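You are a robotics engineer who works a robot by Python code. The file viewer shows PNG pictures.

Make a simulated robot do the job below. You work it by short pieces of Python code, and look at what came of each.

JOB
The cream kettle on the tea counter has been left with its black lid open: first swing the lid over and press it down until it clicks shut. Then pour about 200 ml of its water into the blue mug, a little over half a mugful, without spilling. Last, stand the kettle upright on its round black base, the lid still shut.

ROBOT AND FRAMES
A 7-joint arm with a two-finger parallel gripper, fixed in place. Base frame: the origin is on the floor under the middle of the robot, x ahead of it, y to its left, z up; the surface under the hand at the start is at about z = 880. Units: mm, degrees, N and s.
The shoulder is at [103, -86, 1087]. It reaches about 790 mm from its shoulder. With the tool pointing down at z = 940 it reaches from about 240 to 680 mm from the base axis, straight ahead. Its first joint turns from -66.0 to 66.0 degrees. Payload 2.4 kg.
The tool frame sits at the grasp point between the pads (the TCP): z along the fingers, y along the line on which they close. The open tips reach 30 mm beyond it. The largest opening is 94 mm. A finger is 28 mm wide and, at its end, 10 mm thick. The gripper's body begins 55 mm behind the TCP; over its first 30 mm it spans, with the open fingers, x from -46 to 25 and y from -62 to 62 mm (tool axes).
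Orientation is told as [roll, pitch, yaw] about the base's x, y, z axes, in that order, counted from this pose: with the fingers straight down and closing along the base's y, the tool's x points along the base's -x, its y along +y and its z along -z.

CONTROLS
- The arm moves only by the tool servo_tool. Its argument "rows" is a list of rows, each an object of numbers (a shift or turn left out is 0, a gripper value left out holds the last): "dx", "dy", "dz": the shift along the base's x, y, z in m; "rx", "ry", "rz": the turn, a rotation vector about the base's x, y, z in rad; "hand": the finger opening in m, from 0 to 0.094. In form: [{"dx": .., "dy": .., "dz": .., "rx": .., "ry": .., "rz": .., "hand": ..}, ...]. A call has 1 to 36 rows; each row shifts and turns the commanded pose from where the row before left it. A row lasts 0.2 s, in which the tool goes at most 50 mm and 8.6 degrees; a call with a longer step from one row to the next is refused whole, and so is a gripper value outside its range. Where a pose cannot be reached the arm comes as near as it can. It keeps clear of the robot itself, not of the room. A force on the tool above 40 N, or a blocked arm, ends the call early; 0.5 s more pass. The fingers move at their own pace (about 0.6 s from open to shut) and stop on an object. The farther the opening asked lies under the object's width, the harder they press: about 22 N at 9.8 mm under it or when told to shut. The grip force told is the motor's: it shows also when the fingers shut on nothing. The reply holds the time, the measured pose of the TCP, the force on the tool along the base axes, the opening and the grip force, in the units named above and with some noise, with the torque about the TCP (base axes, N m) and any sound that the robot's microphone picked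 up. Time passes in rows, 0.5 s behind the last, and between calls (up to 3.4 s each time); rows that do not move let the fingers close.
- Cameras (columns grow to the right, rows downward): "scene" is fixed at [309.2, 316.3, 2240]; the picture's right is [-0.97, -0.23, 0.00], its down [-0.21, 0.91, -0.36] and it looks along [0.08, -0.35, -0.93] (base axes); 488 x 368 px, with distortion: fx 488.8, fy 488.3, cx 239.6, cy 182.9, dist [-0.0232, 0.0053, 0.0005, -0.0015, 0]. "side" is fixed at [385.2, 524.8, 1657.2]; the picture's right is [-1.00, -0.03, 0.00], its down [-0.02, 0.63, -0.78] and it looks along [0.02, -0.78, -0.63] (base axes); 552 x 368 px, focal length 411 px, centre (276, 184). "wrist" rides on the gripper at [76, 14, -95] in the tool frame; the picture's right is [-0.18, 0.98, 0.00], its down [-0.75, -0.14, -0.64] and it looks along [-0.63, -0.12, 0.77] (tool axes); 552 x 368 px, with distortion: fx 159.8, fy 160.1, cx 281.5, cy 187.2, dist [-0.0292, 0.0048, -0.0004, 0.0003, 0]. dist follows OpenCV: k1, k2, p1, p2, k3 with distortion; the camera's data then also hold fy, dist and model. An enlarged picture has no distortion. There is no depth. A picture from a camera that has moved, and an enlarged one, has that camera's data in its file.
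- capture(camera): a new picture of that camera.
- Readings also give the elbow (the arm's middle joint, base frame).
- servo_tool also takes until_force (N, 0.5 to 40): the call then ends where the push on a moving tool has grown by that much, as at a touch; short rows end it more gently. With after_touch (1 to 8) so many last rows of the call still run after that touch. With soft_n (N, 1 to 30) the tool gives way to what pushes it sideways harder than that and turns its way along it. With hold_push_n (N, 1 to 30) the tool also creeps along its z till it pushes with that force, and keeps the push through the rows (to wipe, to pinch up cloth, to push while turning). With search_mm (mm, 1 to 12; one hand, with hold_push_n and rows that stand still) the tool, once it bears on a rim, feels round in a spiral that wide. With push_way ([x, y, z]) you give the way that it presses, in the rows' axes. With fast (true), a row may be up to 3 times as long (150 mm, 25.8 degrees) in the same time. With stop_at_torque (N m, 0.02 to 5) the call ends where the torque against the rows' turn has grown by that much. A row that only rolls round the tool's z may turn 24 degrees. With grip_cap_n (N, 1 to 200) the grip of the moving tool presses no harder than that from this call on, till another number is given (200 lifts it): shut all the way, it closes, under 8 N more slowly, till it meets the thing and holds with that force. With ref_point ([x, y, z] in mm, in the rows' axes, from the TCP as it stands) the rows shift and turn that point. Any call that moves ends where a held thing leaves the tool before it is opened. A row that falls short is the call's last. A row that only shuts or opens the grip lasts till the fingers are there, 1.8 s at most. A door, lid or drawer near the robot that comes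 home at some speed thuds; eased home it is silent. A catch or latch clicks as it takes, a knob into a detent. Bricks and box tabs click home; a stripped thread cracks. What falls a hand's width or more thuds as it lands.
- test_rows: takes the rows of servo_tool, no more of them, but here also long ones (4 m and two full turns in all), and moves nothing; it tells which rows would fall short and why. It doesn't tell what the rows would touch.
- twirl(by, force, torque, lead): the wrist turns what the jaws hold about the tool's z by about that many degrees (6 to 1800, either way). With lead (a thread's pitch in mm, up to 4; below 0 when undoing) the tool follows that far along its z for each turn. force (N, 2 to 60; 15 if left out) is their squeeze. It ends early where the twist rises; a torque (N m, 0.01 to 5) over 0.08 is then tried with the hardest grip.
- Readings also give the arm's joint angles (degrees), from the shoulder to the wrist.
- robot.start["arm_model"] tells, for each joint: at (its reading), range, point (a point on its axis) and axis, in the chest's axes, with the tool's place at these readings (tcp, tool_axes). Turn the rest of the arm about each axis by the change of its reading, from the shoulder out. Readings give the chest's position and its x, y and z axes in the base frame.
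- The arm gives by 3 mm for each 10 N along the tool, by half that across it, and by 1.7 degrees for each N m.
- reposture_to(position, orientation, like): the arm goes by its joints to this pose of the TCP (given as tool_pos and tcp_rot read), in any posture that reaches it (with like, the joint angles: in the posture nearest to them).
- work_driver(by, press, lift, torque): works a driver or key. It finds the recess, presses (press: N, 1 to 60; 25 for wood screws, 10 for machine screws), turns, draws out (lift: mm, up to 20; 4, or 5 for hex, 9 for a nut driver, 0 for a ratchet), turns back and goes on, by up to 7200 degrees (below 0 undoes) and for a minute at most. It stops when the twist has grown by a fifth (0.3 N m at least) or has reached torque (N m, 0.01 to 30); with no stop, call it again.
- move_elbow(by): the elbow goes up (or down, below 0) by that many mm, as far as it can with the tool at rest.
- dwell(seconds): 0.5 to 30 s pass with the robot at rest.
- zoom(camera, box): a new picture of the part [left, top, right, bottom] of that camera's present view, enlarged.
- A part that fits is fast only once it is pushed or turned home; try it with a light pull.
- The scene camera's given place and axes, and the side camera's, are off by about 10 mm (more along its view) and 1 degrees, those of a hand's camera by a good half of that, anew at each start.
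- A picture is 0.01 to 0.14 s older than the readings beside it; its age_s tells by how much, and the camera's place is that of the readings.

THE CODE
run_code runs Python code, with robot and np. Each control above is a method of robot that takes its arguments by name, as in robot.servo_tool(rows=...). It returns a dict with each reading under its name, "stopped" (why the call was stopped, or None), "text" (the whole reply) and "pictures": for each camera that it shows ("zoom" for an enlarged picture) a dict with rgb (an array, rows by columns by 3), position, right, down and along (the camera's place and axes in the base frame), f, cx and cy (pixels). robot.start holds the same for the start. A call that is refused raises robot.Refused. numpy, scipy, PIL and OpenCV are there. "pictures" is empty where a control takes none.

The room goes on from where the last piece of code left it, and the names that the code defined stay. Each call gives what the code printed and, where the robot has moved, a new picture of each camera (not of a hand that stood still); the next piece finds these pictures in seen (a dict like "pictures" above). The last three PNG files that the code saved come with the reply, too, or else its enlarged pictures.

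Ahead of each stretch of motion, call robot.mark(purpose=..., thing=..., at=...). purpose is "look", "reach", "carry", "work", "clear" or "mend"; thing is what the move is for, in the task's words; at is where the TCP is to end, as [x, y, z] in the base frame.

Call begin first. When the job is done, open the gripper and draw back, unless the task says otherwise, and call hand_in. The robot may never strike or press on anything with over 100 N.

Request:
begin()

```text
The code runs in /workdir/runs/start0.
t: 0.0
tool_pos: [332.1, -171.1, 1316.5]
tcp_rot: [0.0, 0.0, -0.1]
wrist_force: [-0.6, -0.1, -0.3]
ft_torque: [0.01, 0.02, -0.03]
finger_gap: 94.0
finger_force: 0.0
joint angles: [39.7, -19.0, -6.4, 80.0, 0.0, 106.4, -20.6]
elbow: [98.0, -84.2, 1409.2]
chest position: [-0.6, -0.1, 1119.8]
chest axes: [[1.0, -0.0002, 0.0], [0.0002, 1.0, 0.0], [0.0, 0.0, 1.0]]
at 0 s; pictures: scene, wrist, side
```

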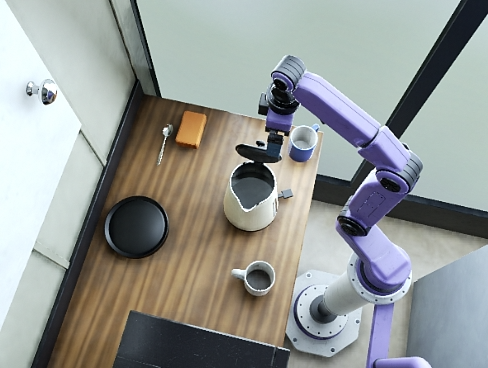

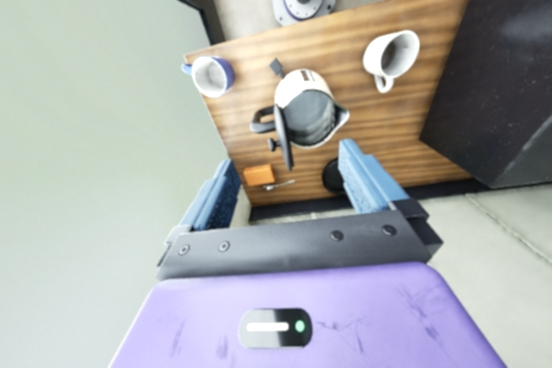

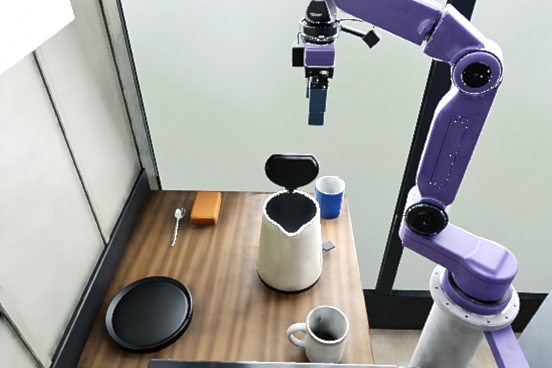

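```python
print(robot.start.keys())
print(robot.start['arm_model'])
from PIL import Image
def Z(cam,box,name):
    r=robot.zoom(camera=cam,box=box); p=r['pictures']['zoom']
    Image.fromarray(p['rgb']).save(name+'.png')
    print(name,{k:(v if k!='rgb' else v.shape) for k,v in p.items()})
    return p
z1=Z('scene',[210,115,330,240],'z1')
z2=Z('side',[235,140,365,305],'z2')
z3=Z('wrist',[235,50,365,180],'z3')
print({k:{a:b for a,b in v.items() if a!='rgb'} for k,v in robot.start['pictures'].items()})
```

```text
dict_keys(['stopped', 'text', 't', 'tool_pos', 'tcp_rot', 'wrist_force', 'ft_torque', 'finger_gap', 'finger_force', 'joint angles', 'elbow', 'chest position', 'chest axes', 'pictures', 'arm_model'])
{'at': [39.7, -19.04, -6.38, 79.98, -0.01, 106.4, -20.65], 'range': [[-64.0, 64.0], [-129.0, 129.0], [-84.0, 118.0], [2.0, 147.0], [-164.0, 164.0], [-115.0, 115.0], [-172.0, 172.0]], 'point': [[0.0, 0.0, -113.0], [103.1, -85.6, -33.0], [103.1, -85.6, 0.0], [97.5, -83.5, 292.3], [167.7, -110.0, 342.0], [331.8, -171.8, 393.6], [331.8, -171.8, 330.6]], 'axis': [[0.0, 0.0, -1.0], [0.0, 0.0, -1.0], [0.3528, 0.9357, 0.0], [0.3528, 0.9357, 0.0], [0.8976, -0.3385, 0.2823], [0.3529, 0.9357, -0.0001], [0.0, -0.0001, -1.0]], 'slides': [False, False, False, False, False, False, False], 'tcp': [331.8, -171.8, 195.6], 'tool_axes': [[-1.0, 0.0002, 0.0], [0.0002, 1.0, -0.0001], [0.0, -0.0001, -1.0]]}
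z1 {'position': array([ 309.2,  316.3, 2240. ]), 'right': array([-0.9735, -0.2288,  0.    ]), 'down': array([-0.2137,  0.9091, -0.3575]), 'along': array([ 0.0818, -0.348 , -0.9339]), 'f': 1452.8, 'cx': 153.2, 'cy': 202.2, 'age_s': 0.097, 'rgb': (372, 488, 3)}
z2 {'position': array([ 385.2,  524.8, 1657.2]), 'right': array([-0.9997, -0.0254,  0.    ]), 'down': array([-0.016 ,  0.63  , -0.7765]), 'along': array([ 0.0197, -0.7762, -0.6302]), 'f': 915.9, 'cx': 222.5, 'cy': 98.1, 'age_s': 0.081, 'rgb': (368, 552, 3)}
z3 {'position': array([ 254.5, -158.4, 1409.6]), 'right': array([0.1851, 0.9827, 0.0015]), 'down': array([ 0.7528, -0.1428,  0.6425]), 'along': array([ 0.6317, -0.1178, -0.7663]), 'f': 446.7, 'cx': 222.8, 'cy': 392.2, 'age_s': 0.023, 'rgb': (372, 552, 3)}
{'scene': {'position': array([ 309.2,  316.3, 2240. ]), 'right': array([-0.9735, -0.2288,  0.    ]), 'down': array([-0.2137,  0.9091, -0.3575]), 'along': array([ 0.0818, -0.348 , -0.9339]), 'f': 488.8, 'cx': 239.6, 'cy': 182.9, 'fy': 488.3, 'dist': array([-0.0232,  0.0053,  0.0005, -0.0015,  0.    ]), 'model': 'radial', 'age_s': 0.097}, 'wrist': {'position': array([ 254.5, -158.4, 1409.6]), 'right': array([0.1851, 0.9827, 0.0015]), 'down': array([ 0.7528, -0.1428,  0.6425]), 'along': array([ 0.6317, -0.1178, -0.7663]), 'f': 159.8, 'cx': 281.5, 'cy': 187.2, 'fy': 160.1, 'dist': array([-0.0292,  0.0048, -0.0004,  0.0003,  0.    ]), 'model': 'radial', 'age_s': 0.023}, 'side': {'position': array([ 385.2,  524.8, 1657.2]), 'right': array([-0.9997, -0.0254,  0.    ]), 'down': array([-0.016 ,  0.63  , -0.7765]), 'along': array([ 0.0197, -0.7762, -0.6302]), 'f': 410.7, 'cx': 276.0, 'cy': 184.0, 'age_s': 0.081}}
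at 0 s; pictures: z1.png, z2.png, z3.png
```

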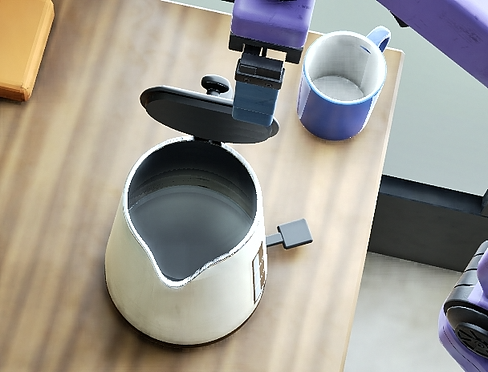

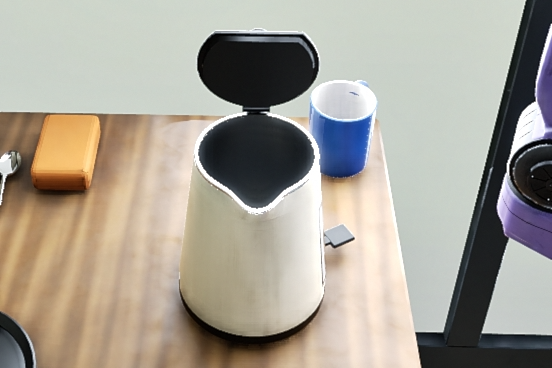

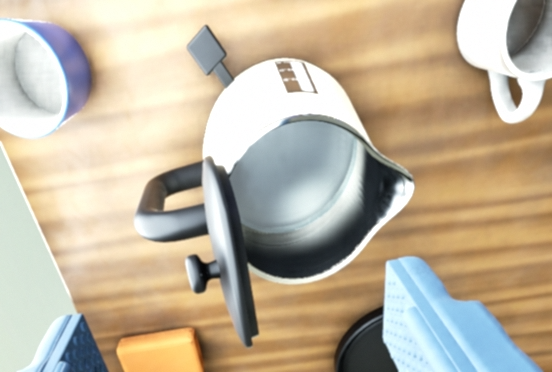

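```python
import cv2
def up(p,name,k=2):
    im=cv2.resize(p['rgb'],None,fx=k,fy=k,interpolation=cv2.INTER_CUBIC)
    Image.fromarray(im).save(name+'.png')
def Z(cam,box,name,k=2):
    r=robot.zoom(camera=cam,box=box); p=r['pictures']['zoom']
    up(p,name,k)
    print(name,{k:(v if k!='rgb' else v.shape) for k,v in p.items() if k in('f','cx','cy','rgb')})
    return p
a1=Z('scene',[212,135,312,235],'a1')
a2=Z('side',[245,145,345,245],'a2')
a3=Z('wrist',[240,65,360,175],'a3')
```

```text
a1 {'f': 1816.5, 'cx': 160.3, 'cy': 178.4, 'rgb': (372, 488, 3)}
a2 {'f': 1511.2, 'cx': 206.1, 'cy': 143.5, 'rgb': (368, 552, 3)}
a3 {'f': 529.7, 'cx': 213.1, 'cy': 412.5, 'rgb': (372, 552, 3)}
at 0 s; pictures: a1.png, a2.png, a3.png
```

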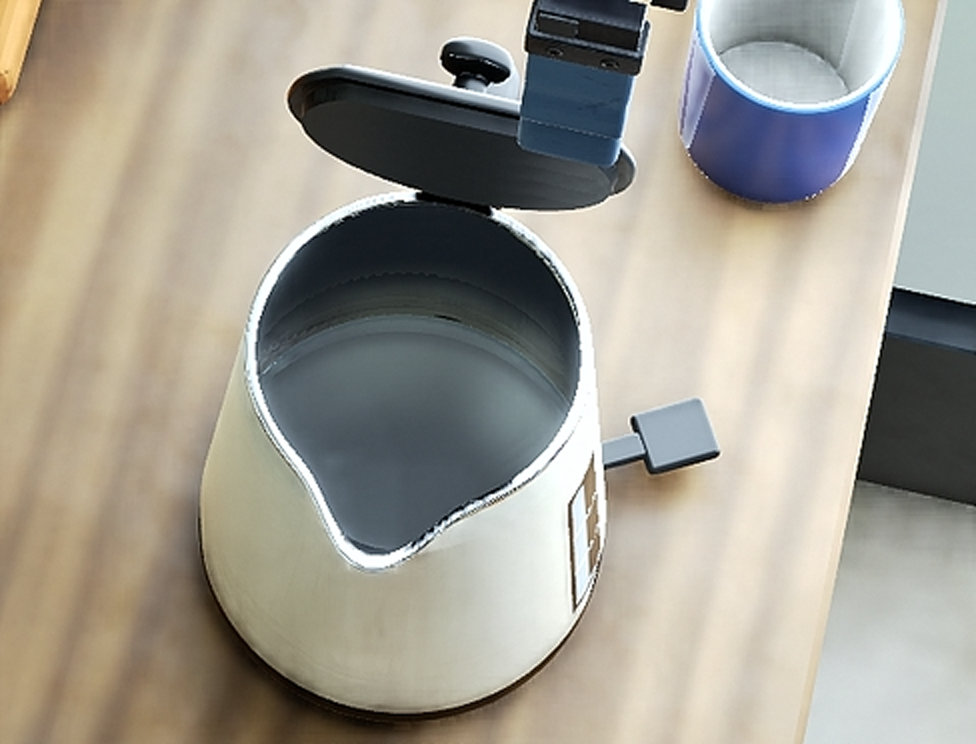

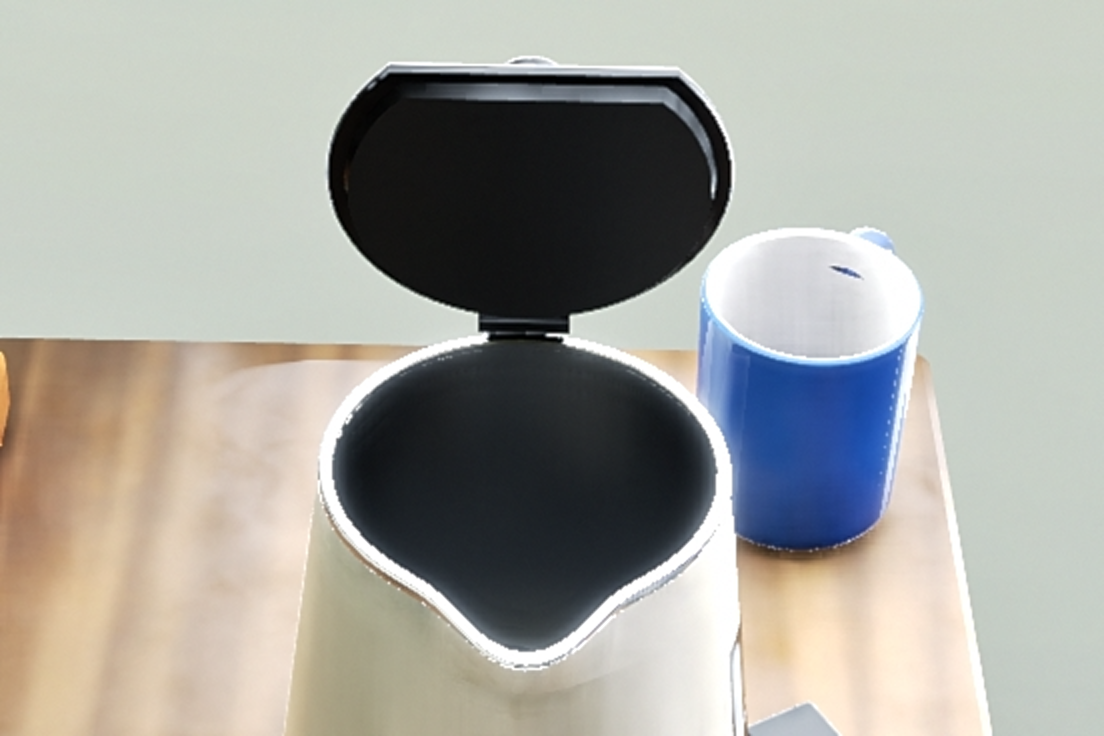

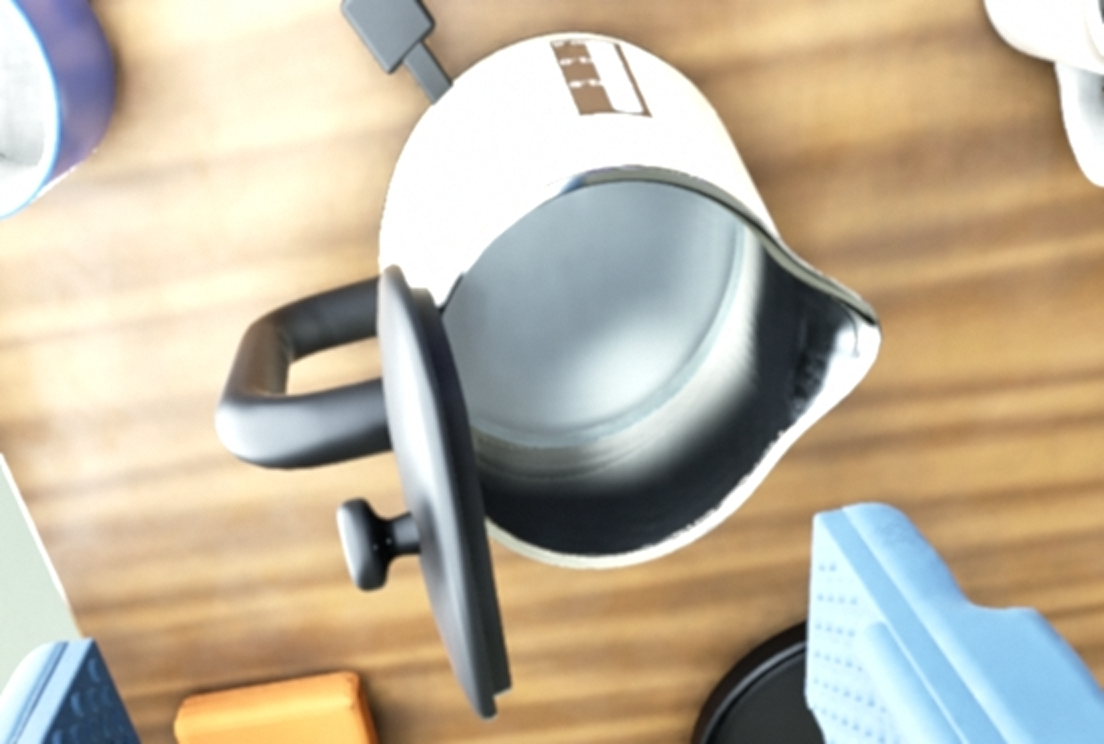

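```python
def ray(p,u,v,k=1):
    u=(u+0.5)/k-0.5; v=(v+0.5)/k-0.5
    if 'dist' in p:
        K=np.array([[p['f'],0,p['cx']],[0,p.get('fy',p['f']),p['cy']],[0,0,1.]])
        x,y=cv2.undistortPoints(np.array([[[u,v]]],float),K,np.array(p['dist']))[0,0]
    else:
        x=(u-p['cx'])/p['f']; y=(v-p['cy'])/p['f']
    d=p['right']*x+p['down']*y+p['along']
    return np.array(p['position'],float),d/np.linalg.norm(d)
def proj(p,X,k=1):
    X=np.atleast_2d(np.array(X,float))-p['position']
    c=np.stack([X@p['right'],X@p['down'],X@p['along']],1)
    if 'dist' in p:
        K=np.array([[p['f'],0,p['cx']],[0,p.get('fy',p['f']),p['cy']],[0,0,1.]])
        uv=cv2.projectPoints(c,np.zeros(3),np.zeros(3),K,np.array(p['dist']))[0][:,0]
    else:
        uv=c[:,:2]/c[:,2:]*p['f']+[p['cx'],p['cy']]
    return (uv+0.5)*k-0.5
def tri(*rs):
    A=np.zeros((3,3));b=np.zeros(3)
    for o,d in rs:
        M=np.eye(3)-np.outer(d,d);A+=M;b+=M@o
    X=np.linalg.solve(A,b)
    return X.round(1),[round(float(np.linalg.norm(np.cross(X-o,d))),1) for o,d in rs]
def atz(r,z):
    o,d=r; return o+d*(z-o[2])/d[2]
print('spout',tri(ray(a1,372,568,2),ray(a2,526,665,2),ray(a3,880,335,2)))
print('hinge',tri(ray(a1,455,203,2),ray(a2,524,325,2)))
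print('knob',tri(ray(a1,478,58,2),ray(a3,355,545,2)))
print('lid corner+x',tri(ray(a1,338,66,2),ray(a2,388,65,2),ray(a3,485,715,2)))
print('lid corner-x',tri(ray(a2,680,68,2),ray(a3,440,390,2)))
b1=Z('scene',[258,90,338,170],'b1')
b2=Z('side',[280,55,360,135],'b2')
b3=Z('wrist',[170,40,260,110],'b3')
```

```text
spout (array([ 372.2,  -43.6, 1070.1]), [7.6, 4.5, 3.6])
hinge (array([ 374.3, -187.9, 1065.5]), [5.2, 5.2])
knob (array([ 375.8, -203. , 1146.6]), [4.4, 4.4])
lid corner+x (array([ 415. , -175.4, 1172.7]), [7.4, 5.8, 3.1])
lid corner-x (array([ 328.5, -169. , 1174.2]), [0.2, 0.2])
b1 {'f': 2266.0, 'cx': -27.5, 'cy': 432.2, 'rgb': (372, 488, 3)}
b2 {'f': 1889.0, 'cx': 73.6, 'cy': 593.4, 'rgb': (368, 552, 3)}
b3 {'f': 803.1, 'cx': 619.6, 'cy': 761.8, 'rgb': (372, 552, 3)}
at 0 s; pictures: b1.png, b2.png, b3.png
```

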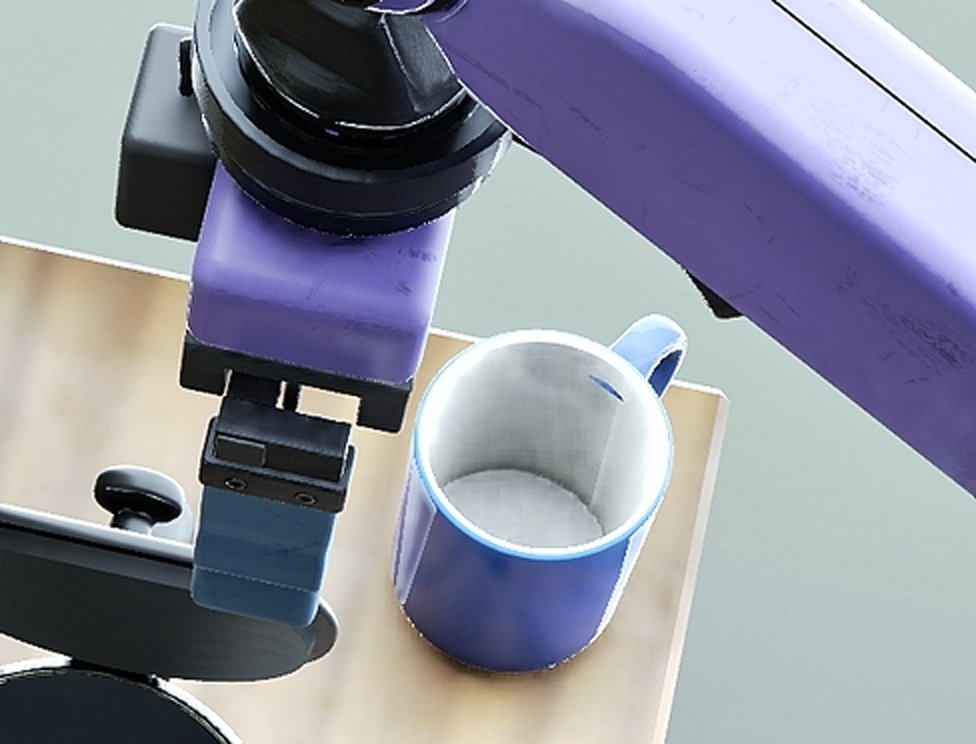

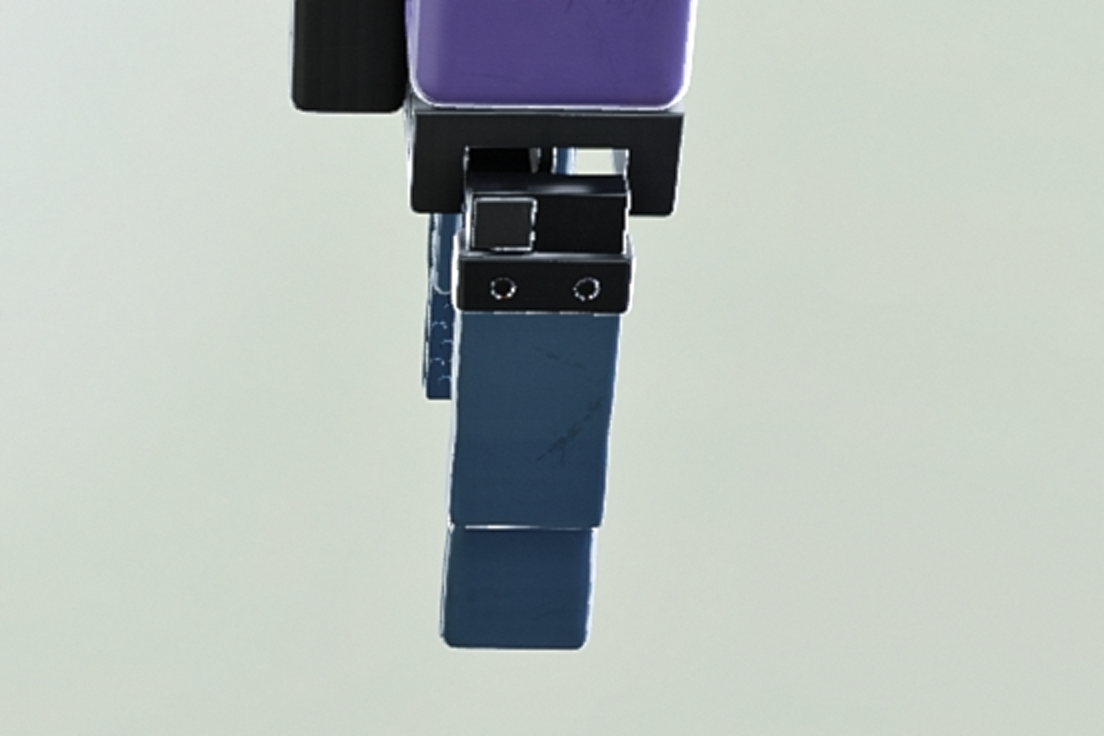

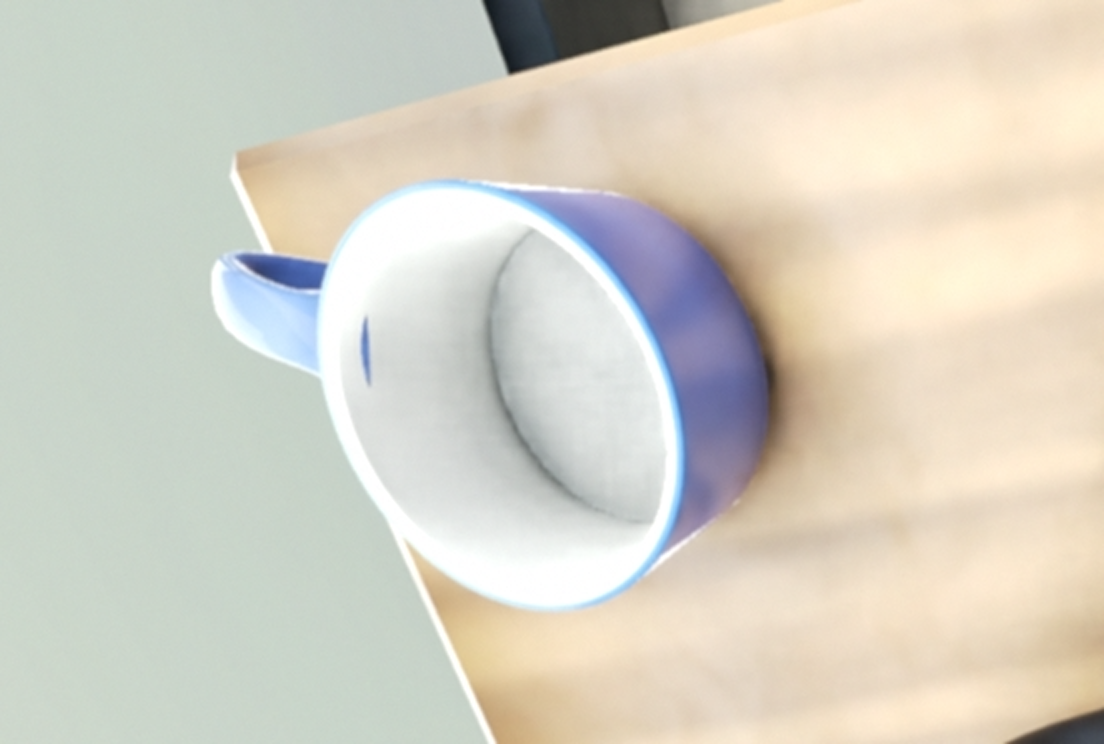

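```python
c1=Z('scene',[95,185,180,270],'c1')
c2=Z('side',[95,268,205,360],'c2')
c3=Z('side',[245,225,355,305],'c3')
```

```text
c1 {'f': 2136.0, 'cx': 690.3, 'cy': -9.2, 'rgb': (372, 488, 3)}
c2 {'f': 1642.6, 'cx': 780.0, 'cy': -336.0, 'rgb': (368, 552, 3)}
c3 {'f': 1889.0, 'cx': 165.6, 'cy': -188.6, 'rgb': (368, 552, 3)}
at 0 s; pictures: c1.png, c2.png, c3.png
```

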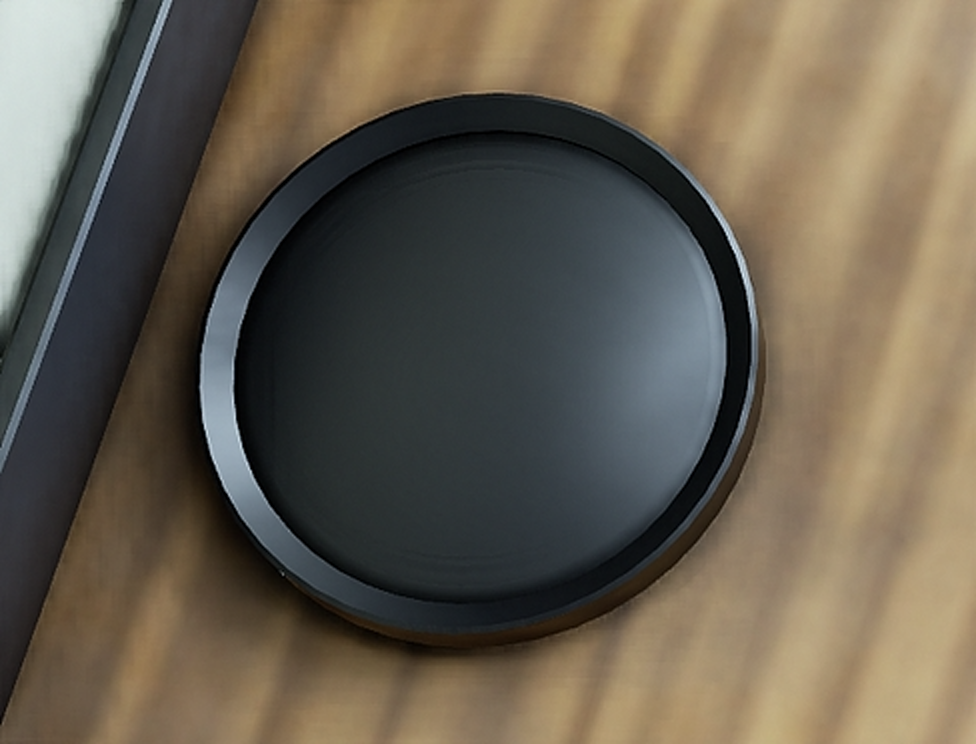

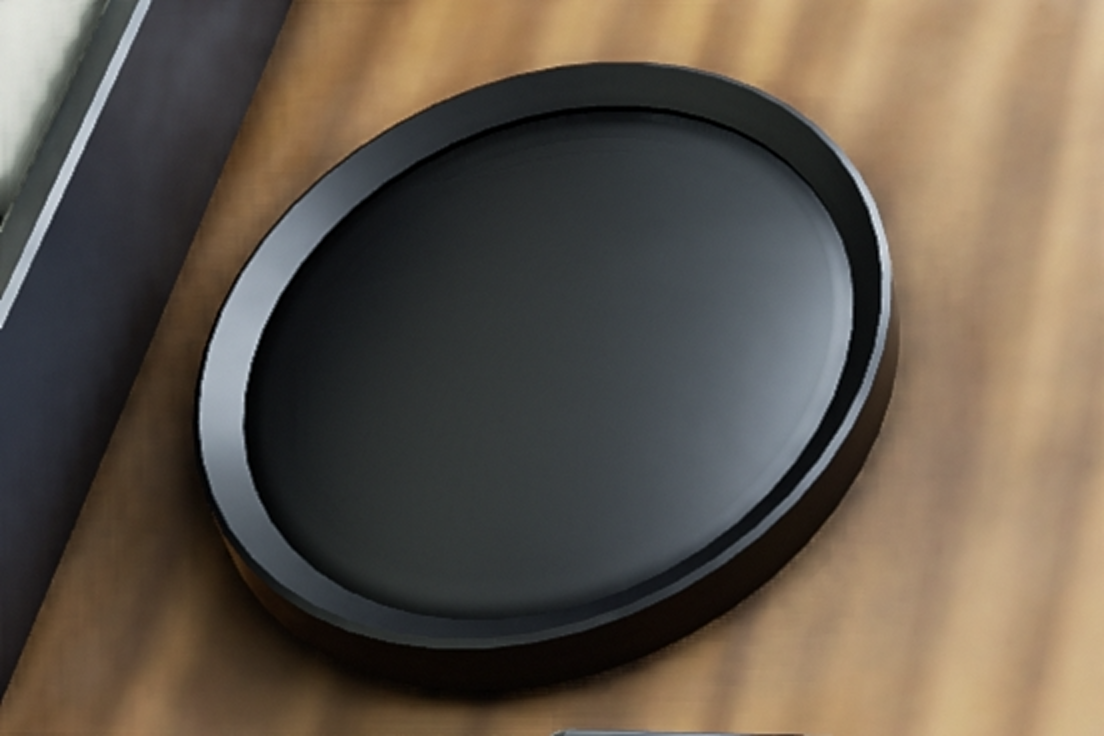

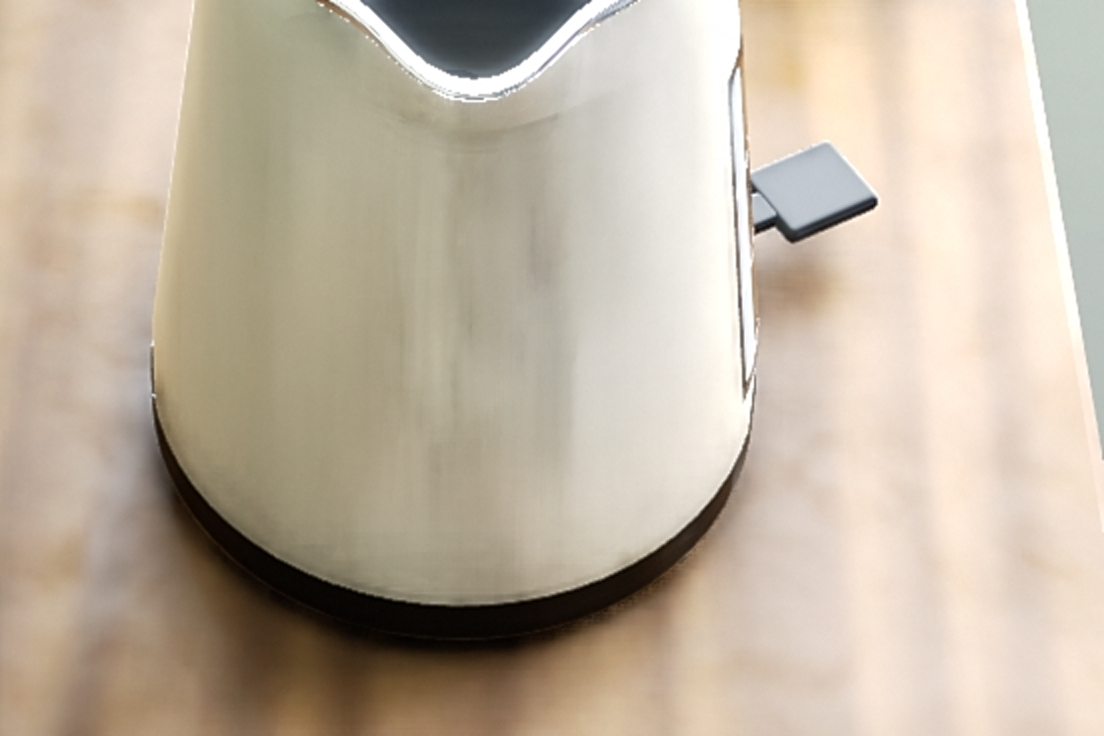

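```python
d1=Z('scene',[220,245,300,325],'d1')
d2=Z('side',[275,298,375,368],'d2')
d3=Z('wrist',[350,20,440,100],'d3')
```

```text
d1 {'f': 2266.0, 'cx': 148.9, 'cy': -288.4, 'rgb': (372, 488, 3)}
d2 {'f': 2158.9, 'cx': 18.4, 'cy': -599.3, 'rgb': (368, 552, 3)}
d3 {'f': 695.6, 'cx': -234.0, 'cy': 755.7, 'rgb': (372, 552, 3)}
at 0 s; pictures: d1.png, d2.png, d3.png
```

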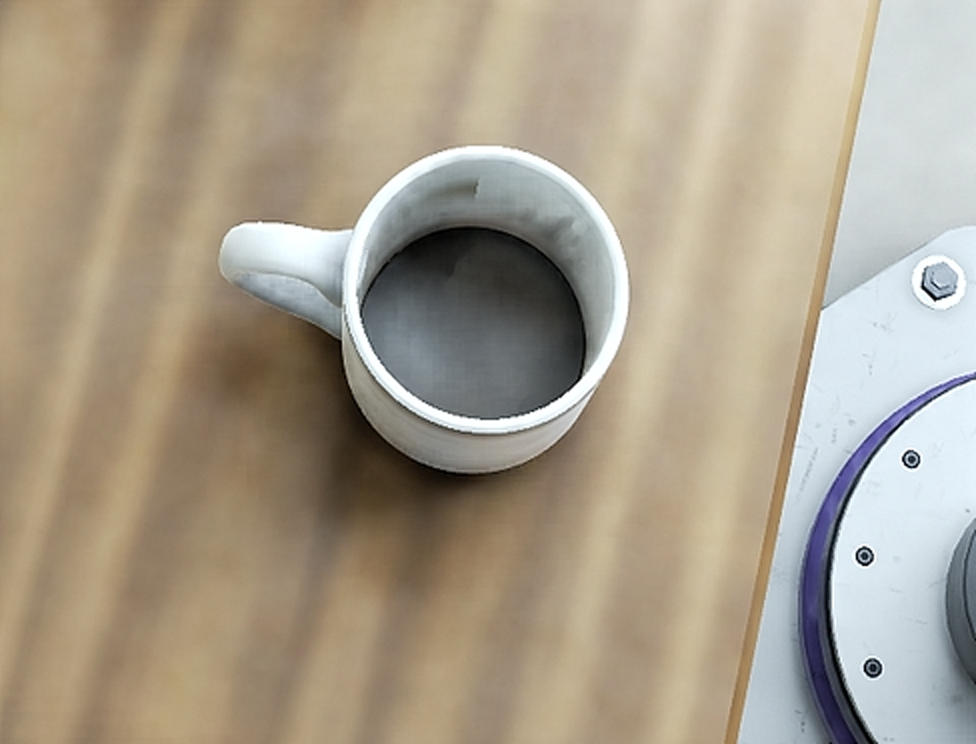

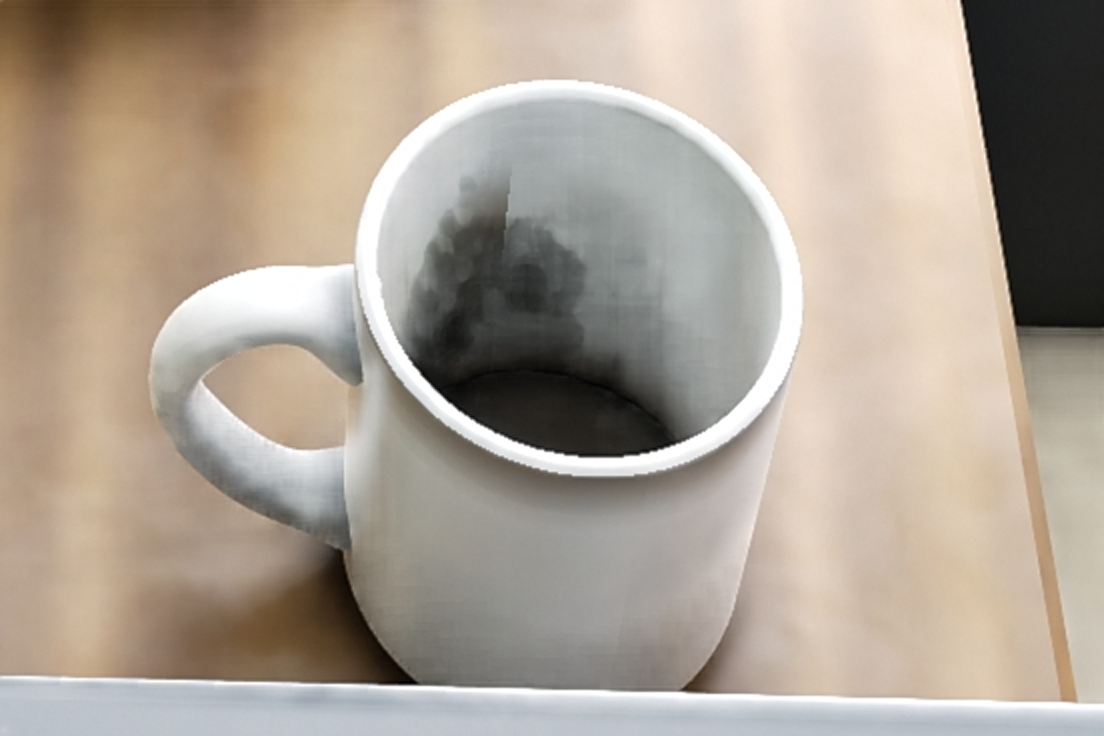

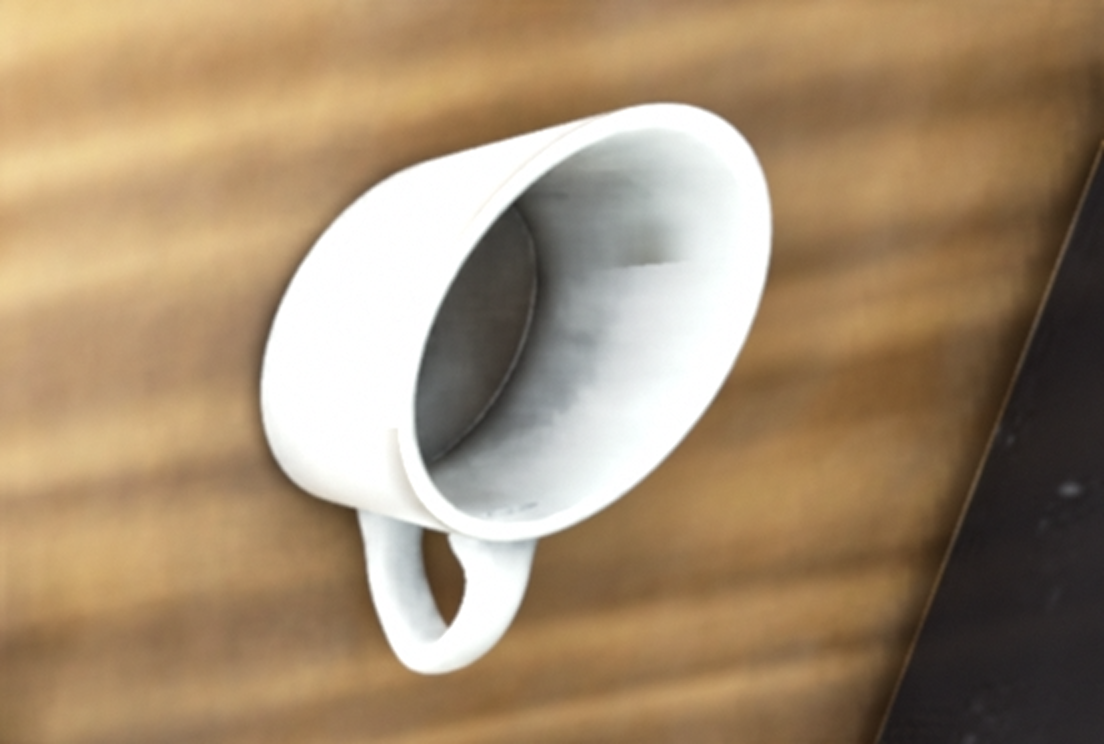

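```python
e1=Z('scene',[140,90,220,170],'e1')
e2=Z('side',[150,180,240,250],'e2')
e3=Z('wrist',[205,125,385,235],'e3')
```

```text
e1 {'f': 2268.3, 'cx': 520.8, 'cy': 432.3, 'rgb': (372, 488, 3)}
e2 {'f': 2158.9, 'cx': 701.8, 'cy': 21.0, 'rgb': (368, 552, 3)}
e3 {'f': 483.8, 'cx': 234.0, 'cy': 208.1, 'rgb': (372, 552, 3)}
at 0 s; pictures: e1.png, e2.png, e3.png
```

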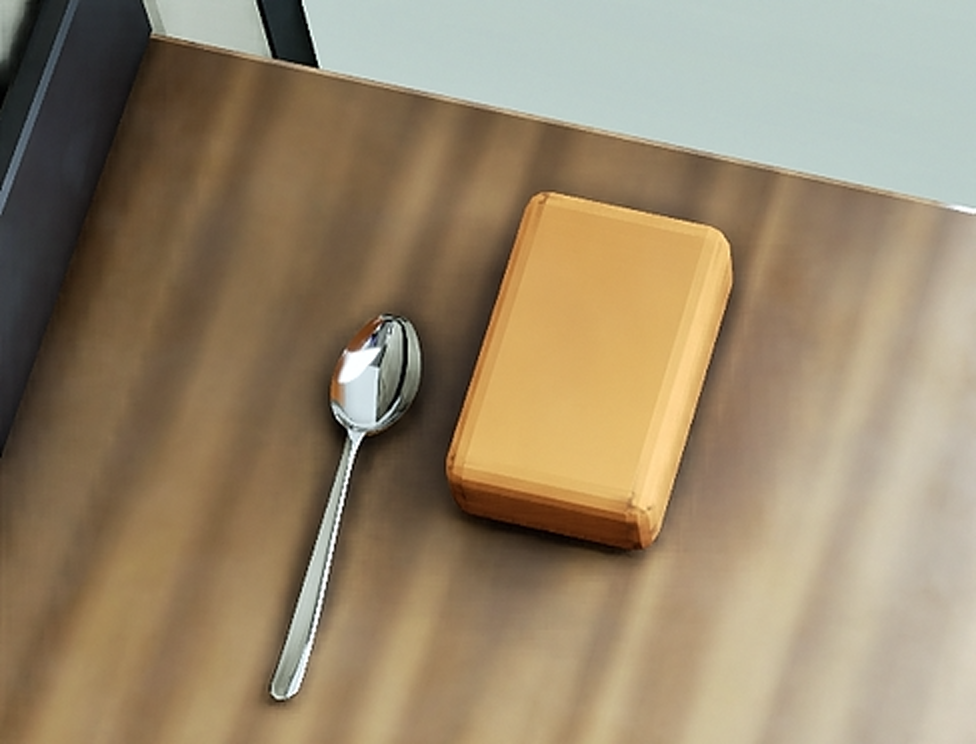

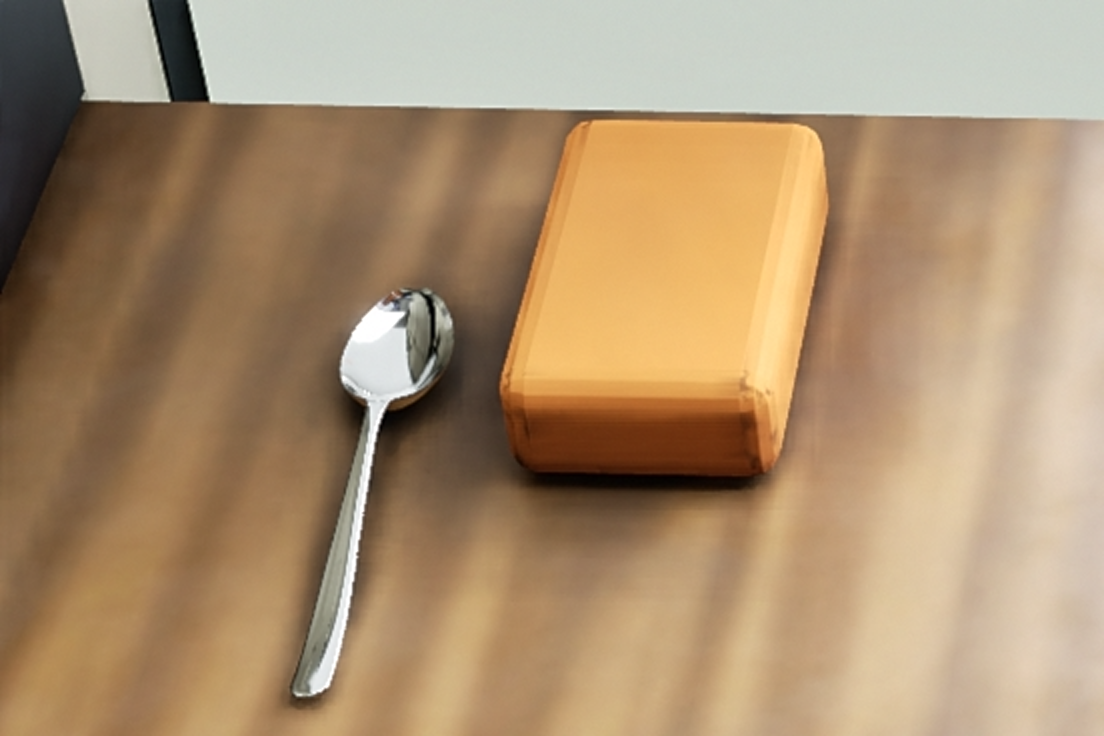

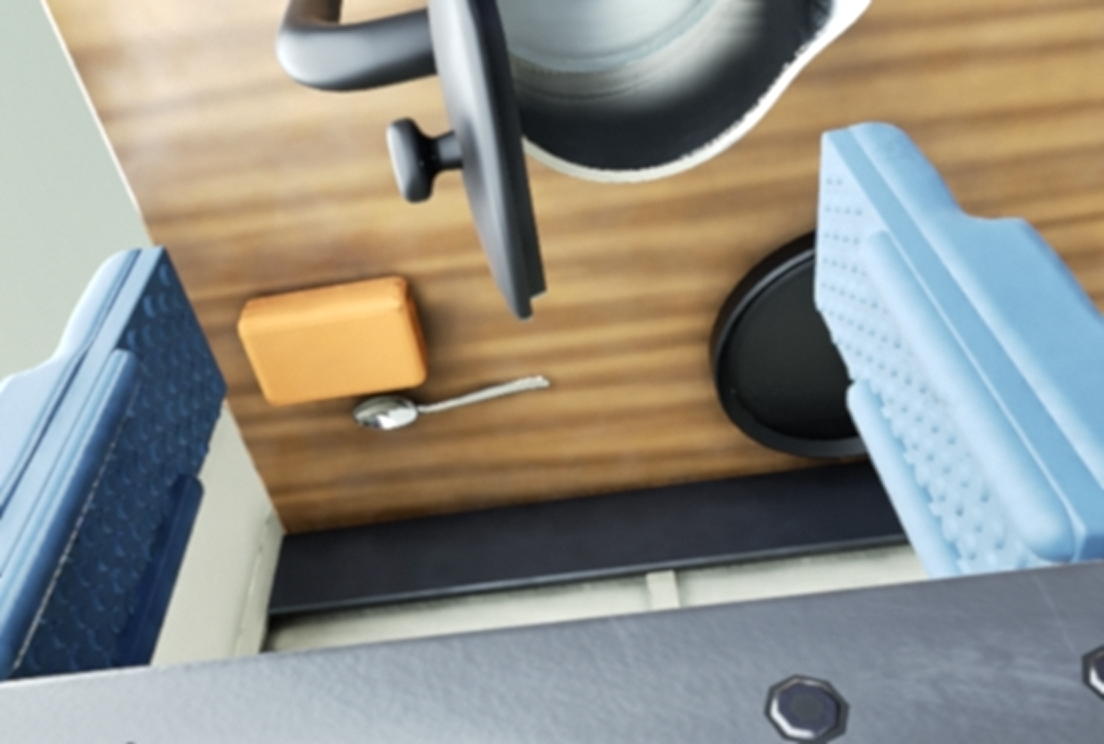

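```python
f1=Z('scene',[280,245,420,360],'f1')
f2=Z('side',[395,190,535,340],'f2')
f3=Z('wrist',[250,0,360,90],'f3')
```

```text
f1 {'f': 1566.7, 'cx': -112.2, 'cy': -199.5, 'rgb': (372, 488, 3)}
f2 {'f': 1007.5, 'cx': -125.1, 'cy': -14.7, 'rgb': (368, 552, 3)}
f3 {'f': 623.4, 'cx': 181.1, 'cy': 754.6, 'rgb': (372, 552, 3)}
at 0 s; pictures: f1.png, f2.png, f3.png
```

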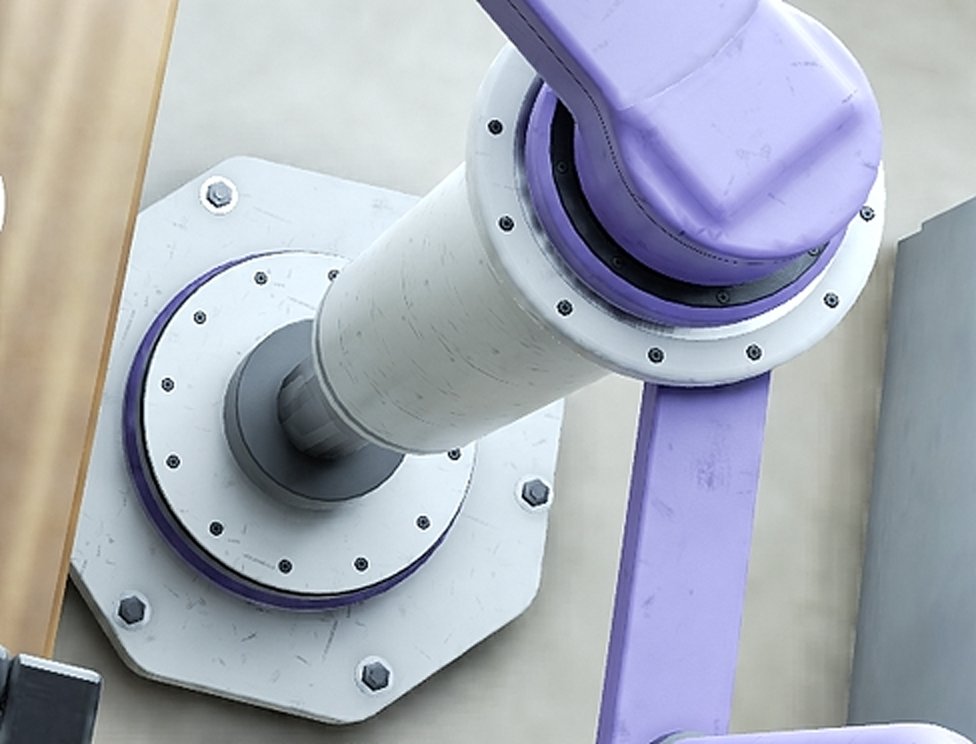

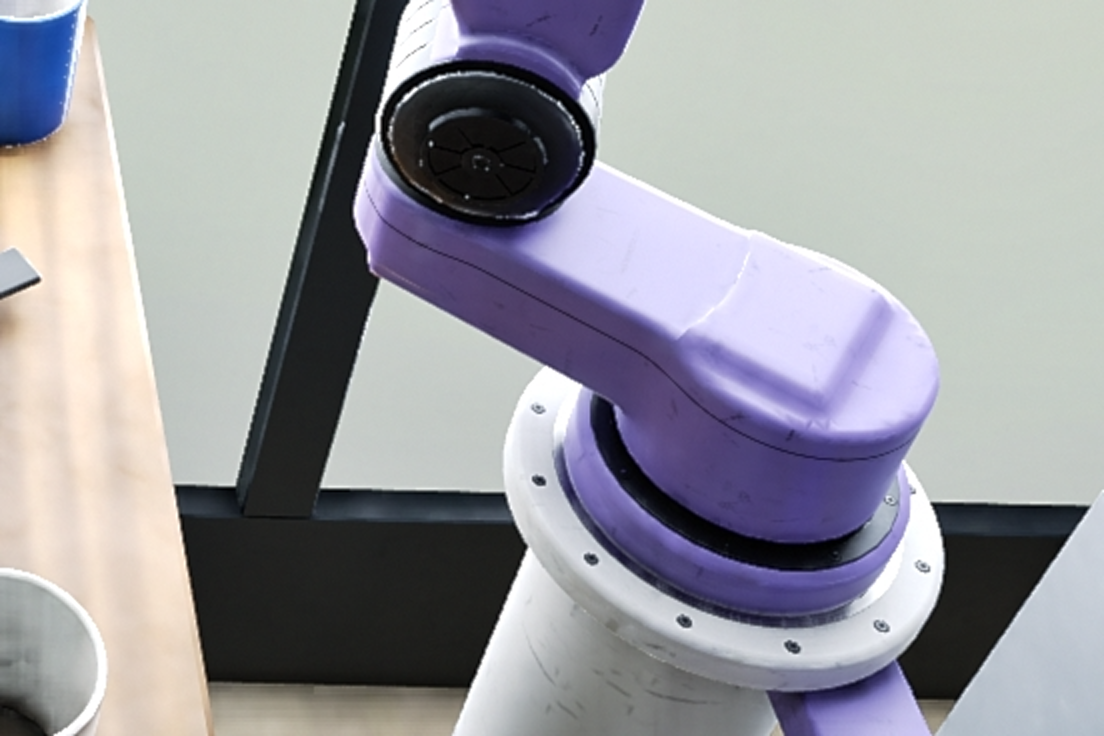

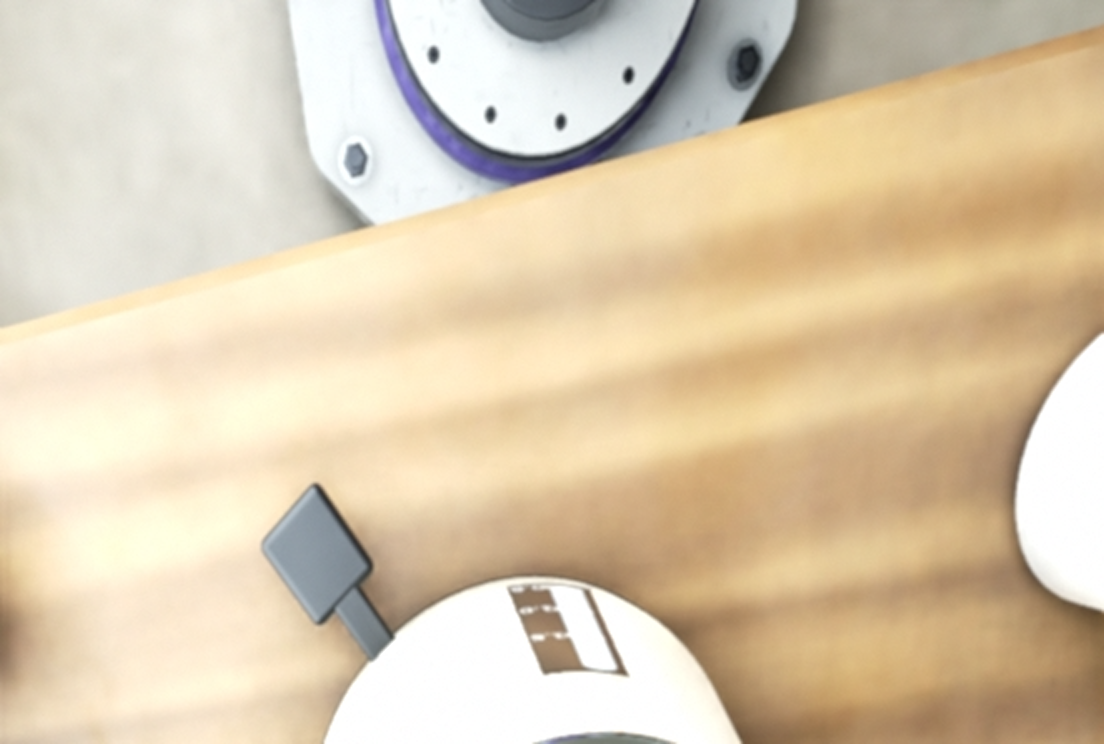

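```python
from scipy.optimize import least_squares
from scipy.spatial.transform import Rotation as Rot
for p in (a1,b1,c1,d1,e1,f1,z1): p['cam']='scene'
for p in (a2,b2,c2,c3,d2,e2,f2,z2): p['cam']='side'
for p in (a3,b3,d3,e3,f3,z3): p['cam']='wrist'
def corr(p,cal):
    e=cal[p['cam']]
    A=np.stack([p['right'],p['down'],p['along']],1)
    B=A@Rot.from_rotvec(np.radians(e[3:])).as_matrix()
    q=dict(p); q['position']=p['position']+A@e[:3]; q['right'],q['down'],q['along']=B.T
    return q
PTS={
'tc1':[(b1,722,392),(a2,924,354),(b3,237,160)],
'tc2':[(e1,151,37),(e2,82,99),(e3,285,533)],
'spoon':[(e1,283,698),(e2,309,696),(e3,549,382)],
'neck':[(e1,357,433),(e2,377,403),(e3,419,409)],
'p1':[(a1,700,398),(c3,828,141),(f3,262,546)],
'p2':[(a1,720,452),(c3,879,199),(f3,316,484)],
'p4':[(a1,651,470),(c3,790,236),(f3,372,566)],
'bb1':[(f1,219,193),(f3,355,160)],
'bb2':[(f1,132,608),(f3,746,63)],
'mark':[(b1,605,387),(a2,846,270),(b3,366,350)],
'spout':[(a1,372,566),(a2,526,661),(a3,877,335)],
'lidc':[(a1,338,66),(a2,388,65),(a3,485,715)],
}
CIR={
'blue':[(b1,[(545,329),(414,440),(672,450),(540,559),(460,356),(450,520),(640,520)]),(a2,[(800,228),(700,292),(924,302),(820,365)]),(b3,[(445,180),(318,320),(555,611),(684,450),(600,257),(410,545)])],
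'white':[(d1,[(485,145),(342,290),(630,292),(487,434)]),(d2,[(555,80),(356,260),(803,300),(605,477)]),(d3,[(665,102),(772,225),(505,541),(700,420)])],
'baseo':[(c1,[(495,93),(199,380),(759,345),(465,634)]),(c2,[(625,62),(197,410),(891,280),(465,650)]),(e3,[(718,365),(830,457),(750,430)])],
'basei':[(c1,[(495,131),(235,380),(727,355),(470,602)]),(c2,[(620,106),(245,420),(853,300),(480,618)])],
'krim':[(a1,[(246,350),(594,355),(290,245),(360,199),(560,250),(570,440)]),(a2,[(319,470),(732,475),(400,360),(650,360),(350,542),(700,545)]),(a3,[(600,568),(520,549),(700,535),(630,166),(700,178)])],
'kbot':[(c3,[(460,605),(250,537),(650,553),(165,440),(740,455)]),(a1,[(415,714),(260,650),(550,657),(200,530)])],
}
T0=np.array(robot.start['tool_pos'])
KNOWN=[(e3,163,247,T0+[-13.5,-47,-30],1.0),(e3,226,388,T0+[13.5,-47,-30],1.0),(e3,823,133,T0+[-13.5,47,-30],1.0),(e3,815,303,T0+[13.5,47,-30],1.0),
(b2,515,648,T0+[0,56,-29],1.5),(b2,425,399,T0+[13.5,-47,-30],1.0),(b1,252,617,T0+[0,56,-29],1.5)]
RING=[('top',f1,[(495,127),(506,223),(565,307),(656,355),(754,352),(832,300),(867,213)],0),
('top',f2,[(538,408),(539,481),(591,558),(684,621),(793,647),(881,626),(923,566)],0),
('bot',f1,[(334,275),(261,278),(200,317),(167,384),(173,461),(216,528),(285,566),(361,564),(423,522),(454,454)],-3),
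('bot',f3,[(433,54),(490,114),(560,121),(628,75)],-2)]
for n,p,l,i0 in RING:
    print(n,[(lambda X:(round(np.hypot(X[0],X[1])),round(np.degrees(np.arctan2(X[1],X[0])))))(atz(ray(p,u,v,2),900 if n=='top' else 60)) for u,v in l])
```

```text
top [(72, -15), (63, 20), (59, 60), (63, 99), (72, 134), (82, 164), (92, -169)]
top [(96, -72), (64, -50), (31, -16), (22, 92), (54, 142), (87, 165), (114, -176)]
bot [(101, -83), (107, -55), (110, -28), (111, -1), (108, 26), (103, 53), (97, 83), (91, 114), (87, 147), (86, -179)]
bot [(79, -56), (85, -20), (95, 13), (106, 42)]
at 0 s; pictures: none, as the robot has not moved
```

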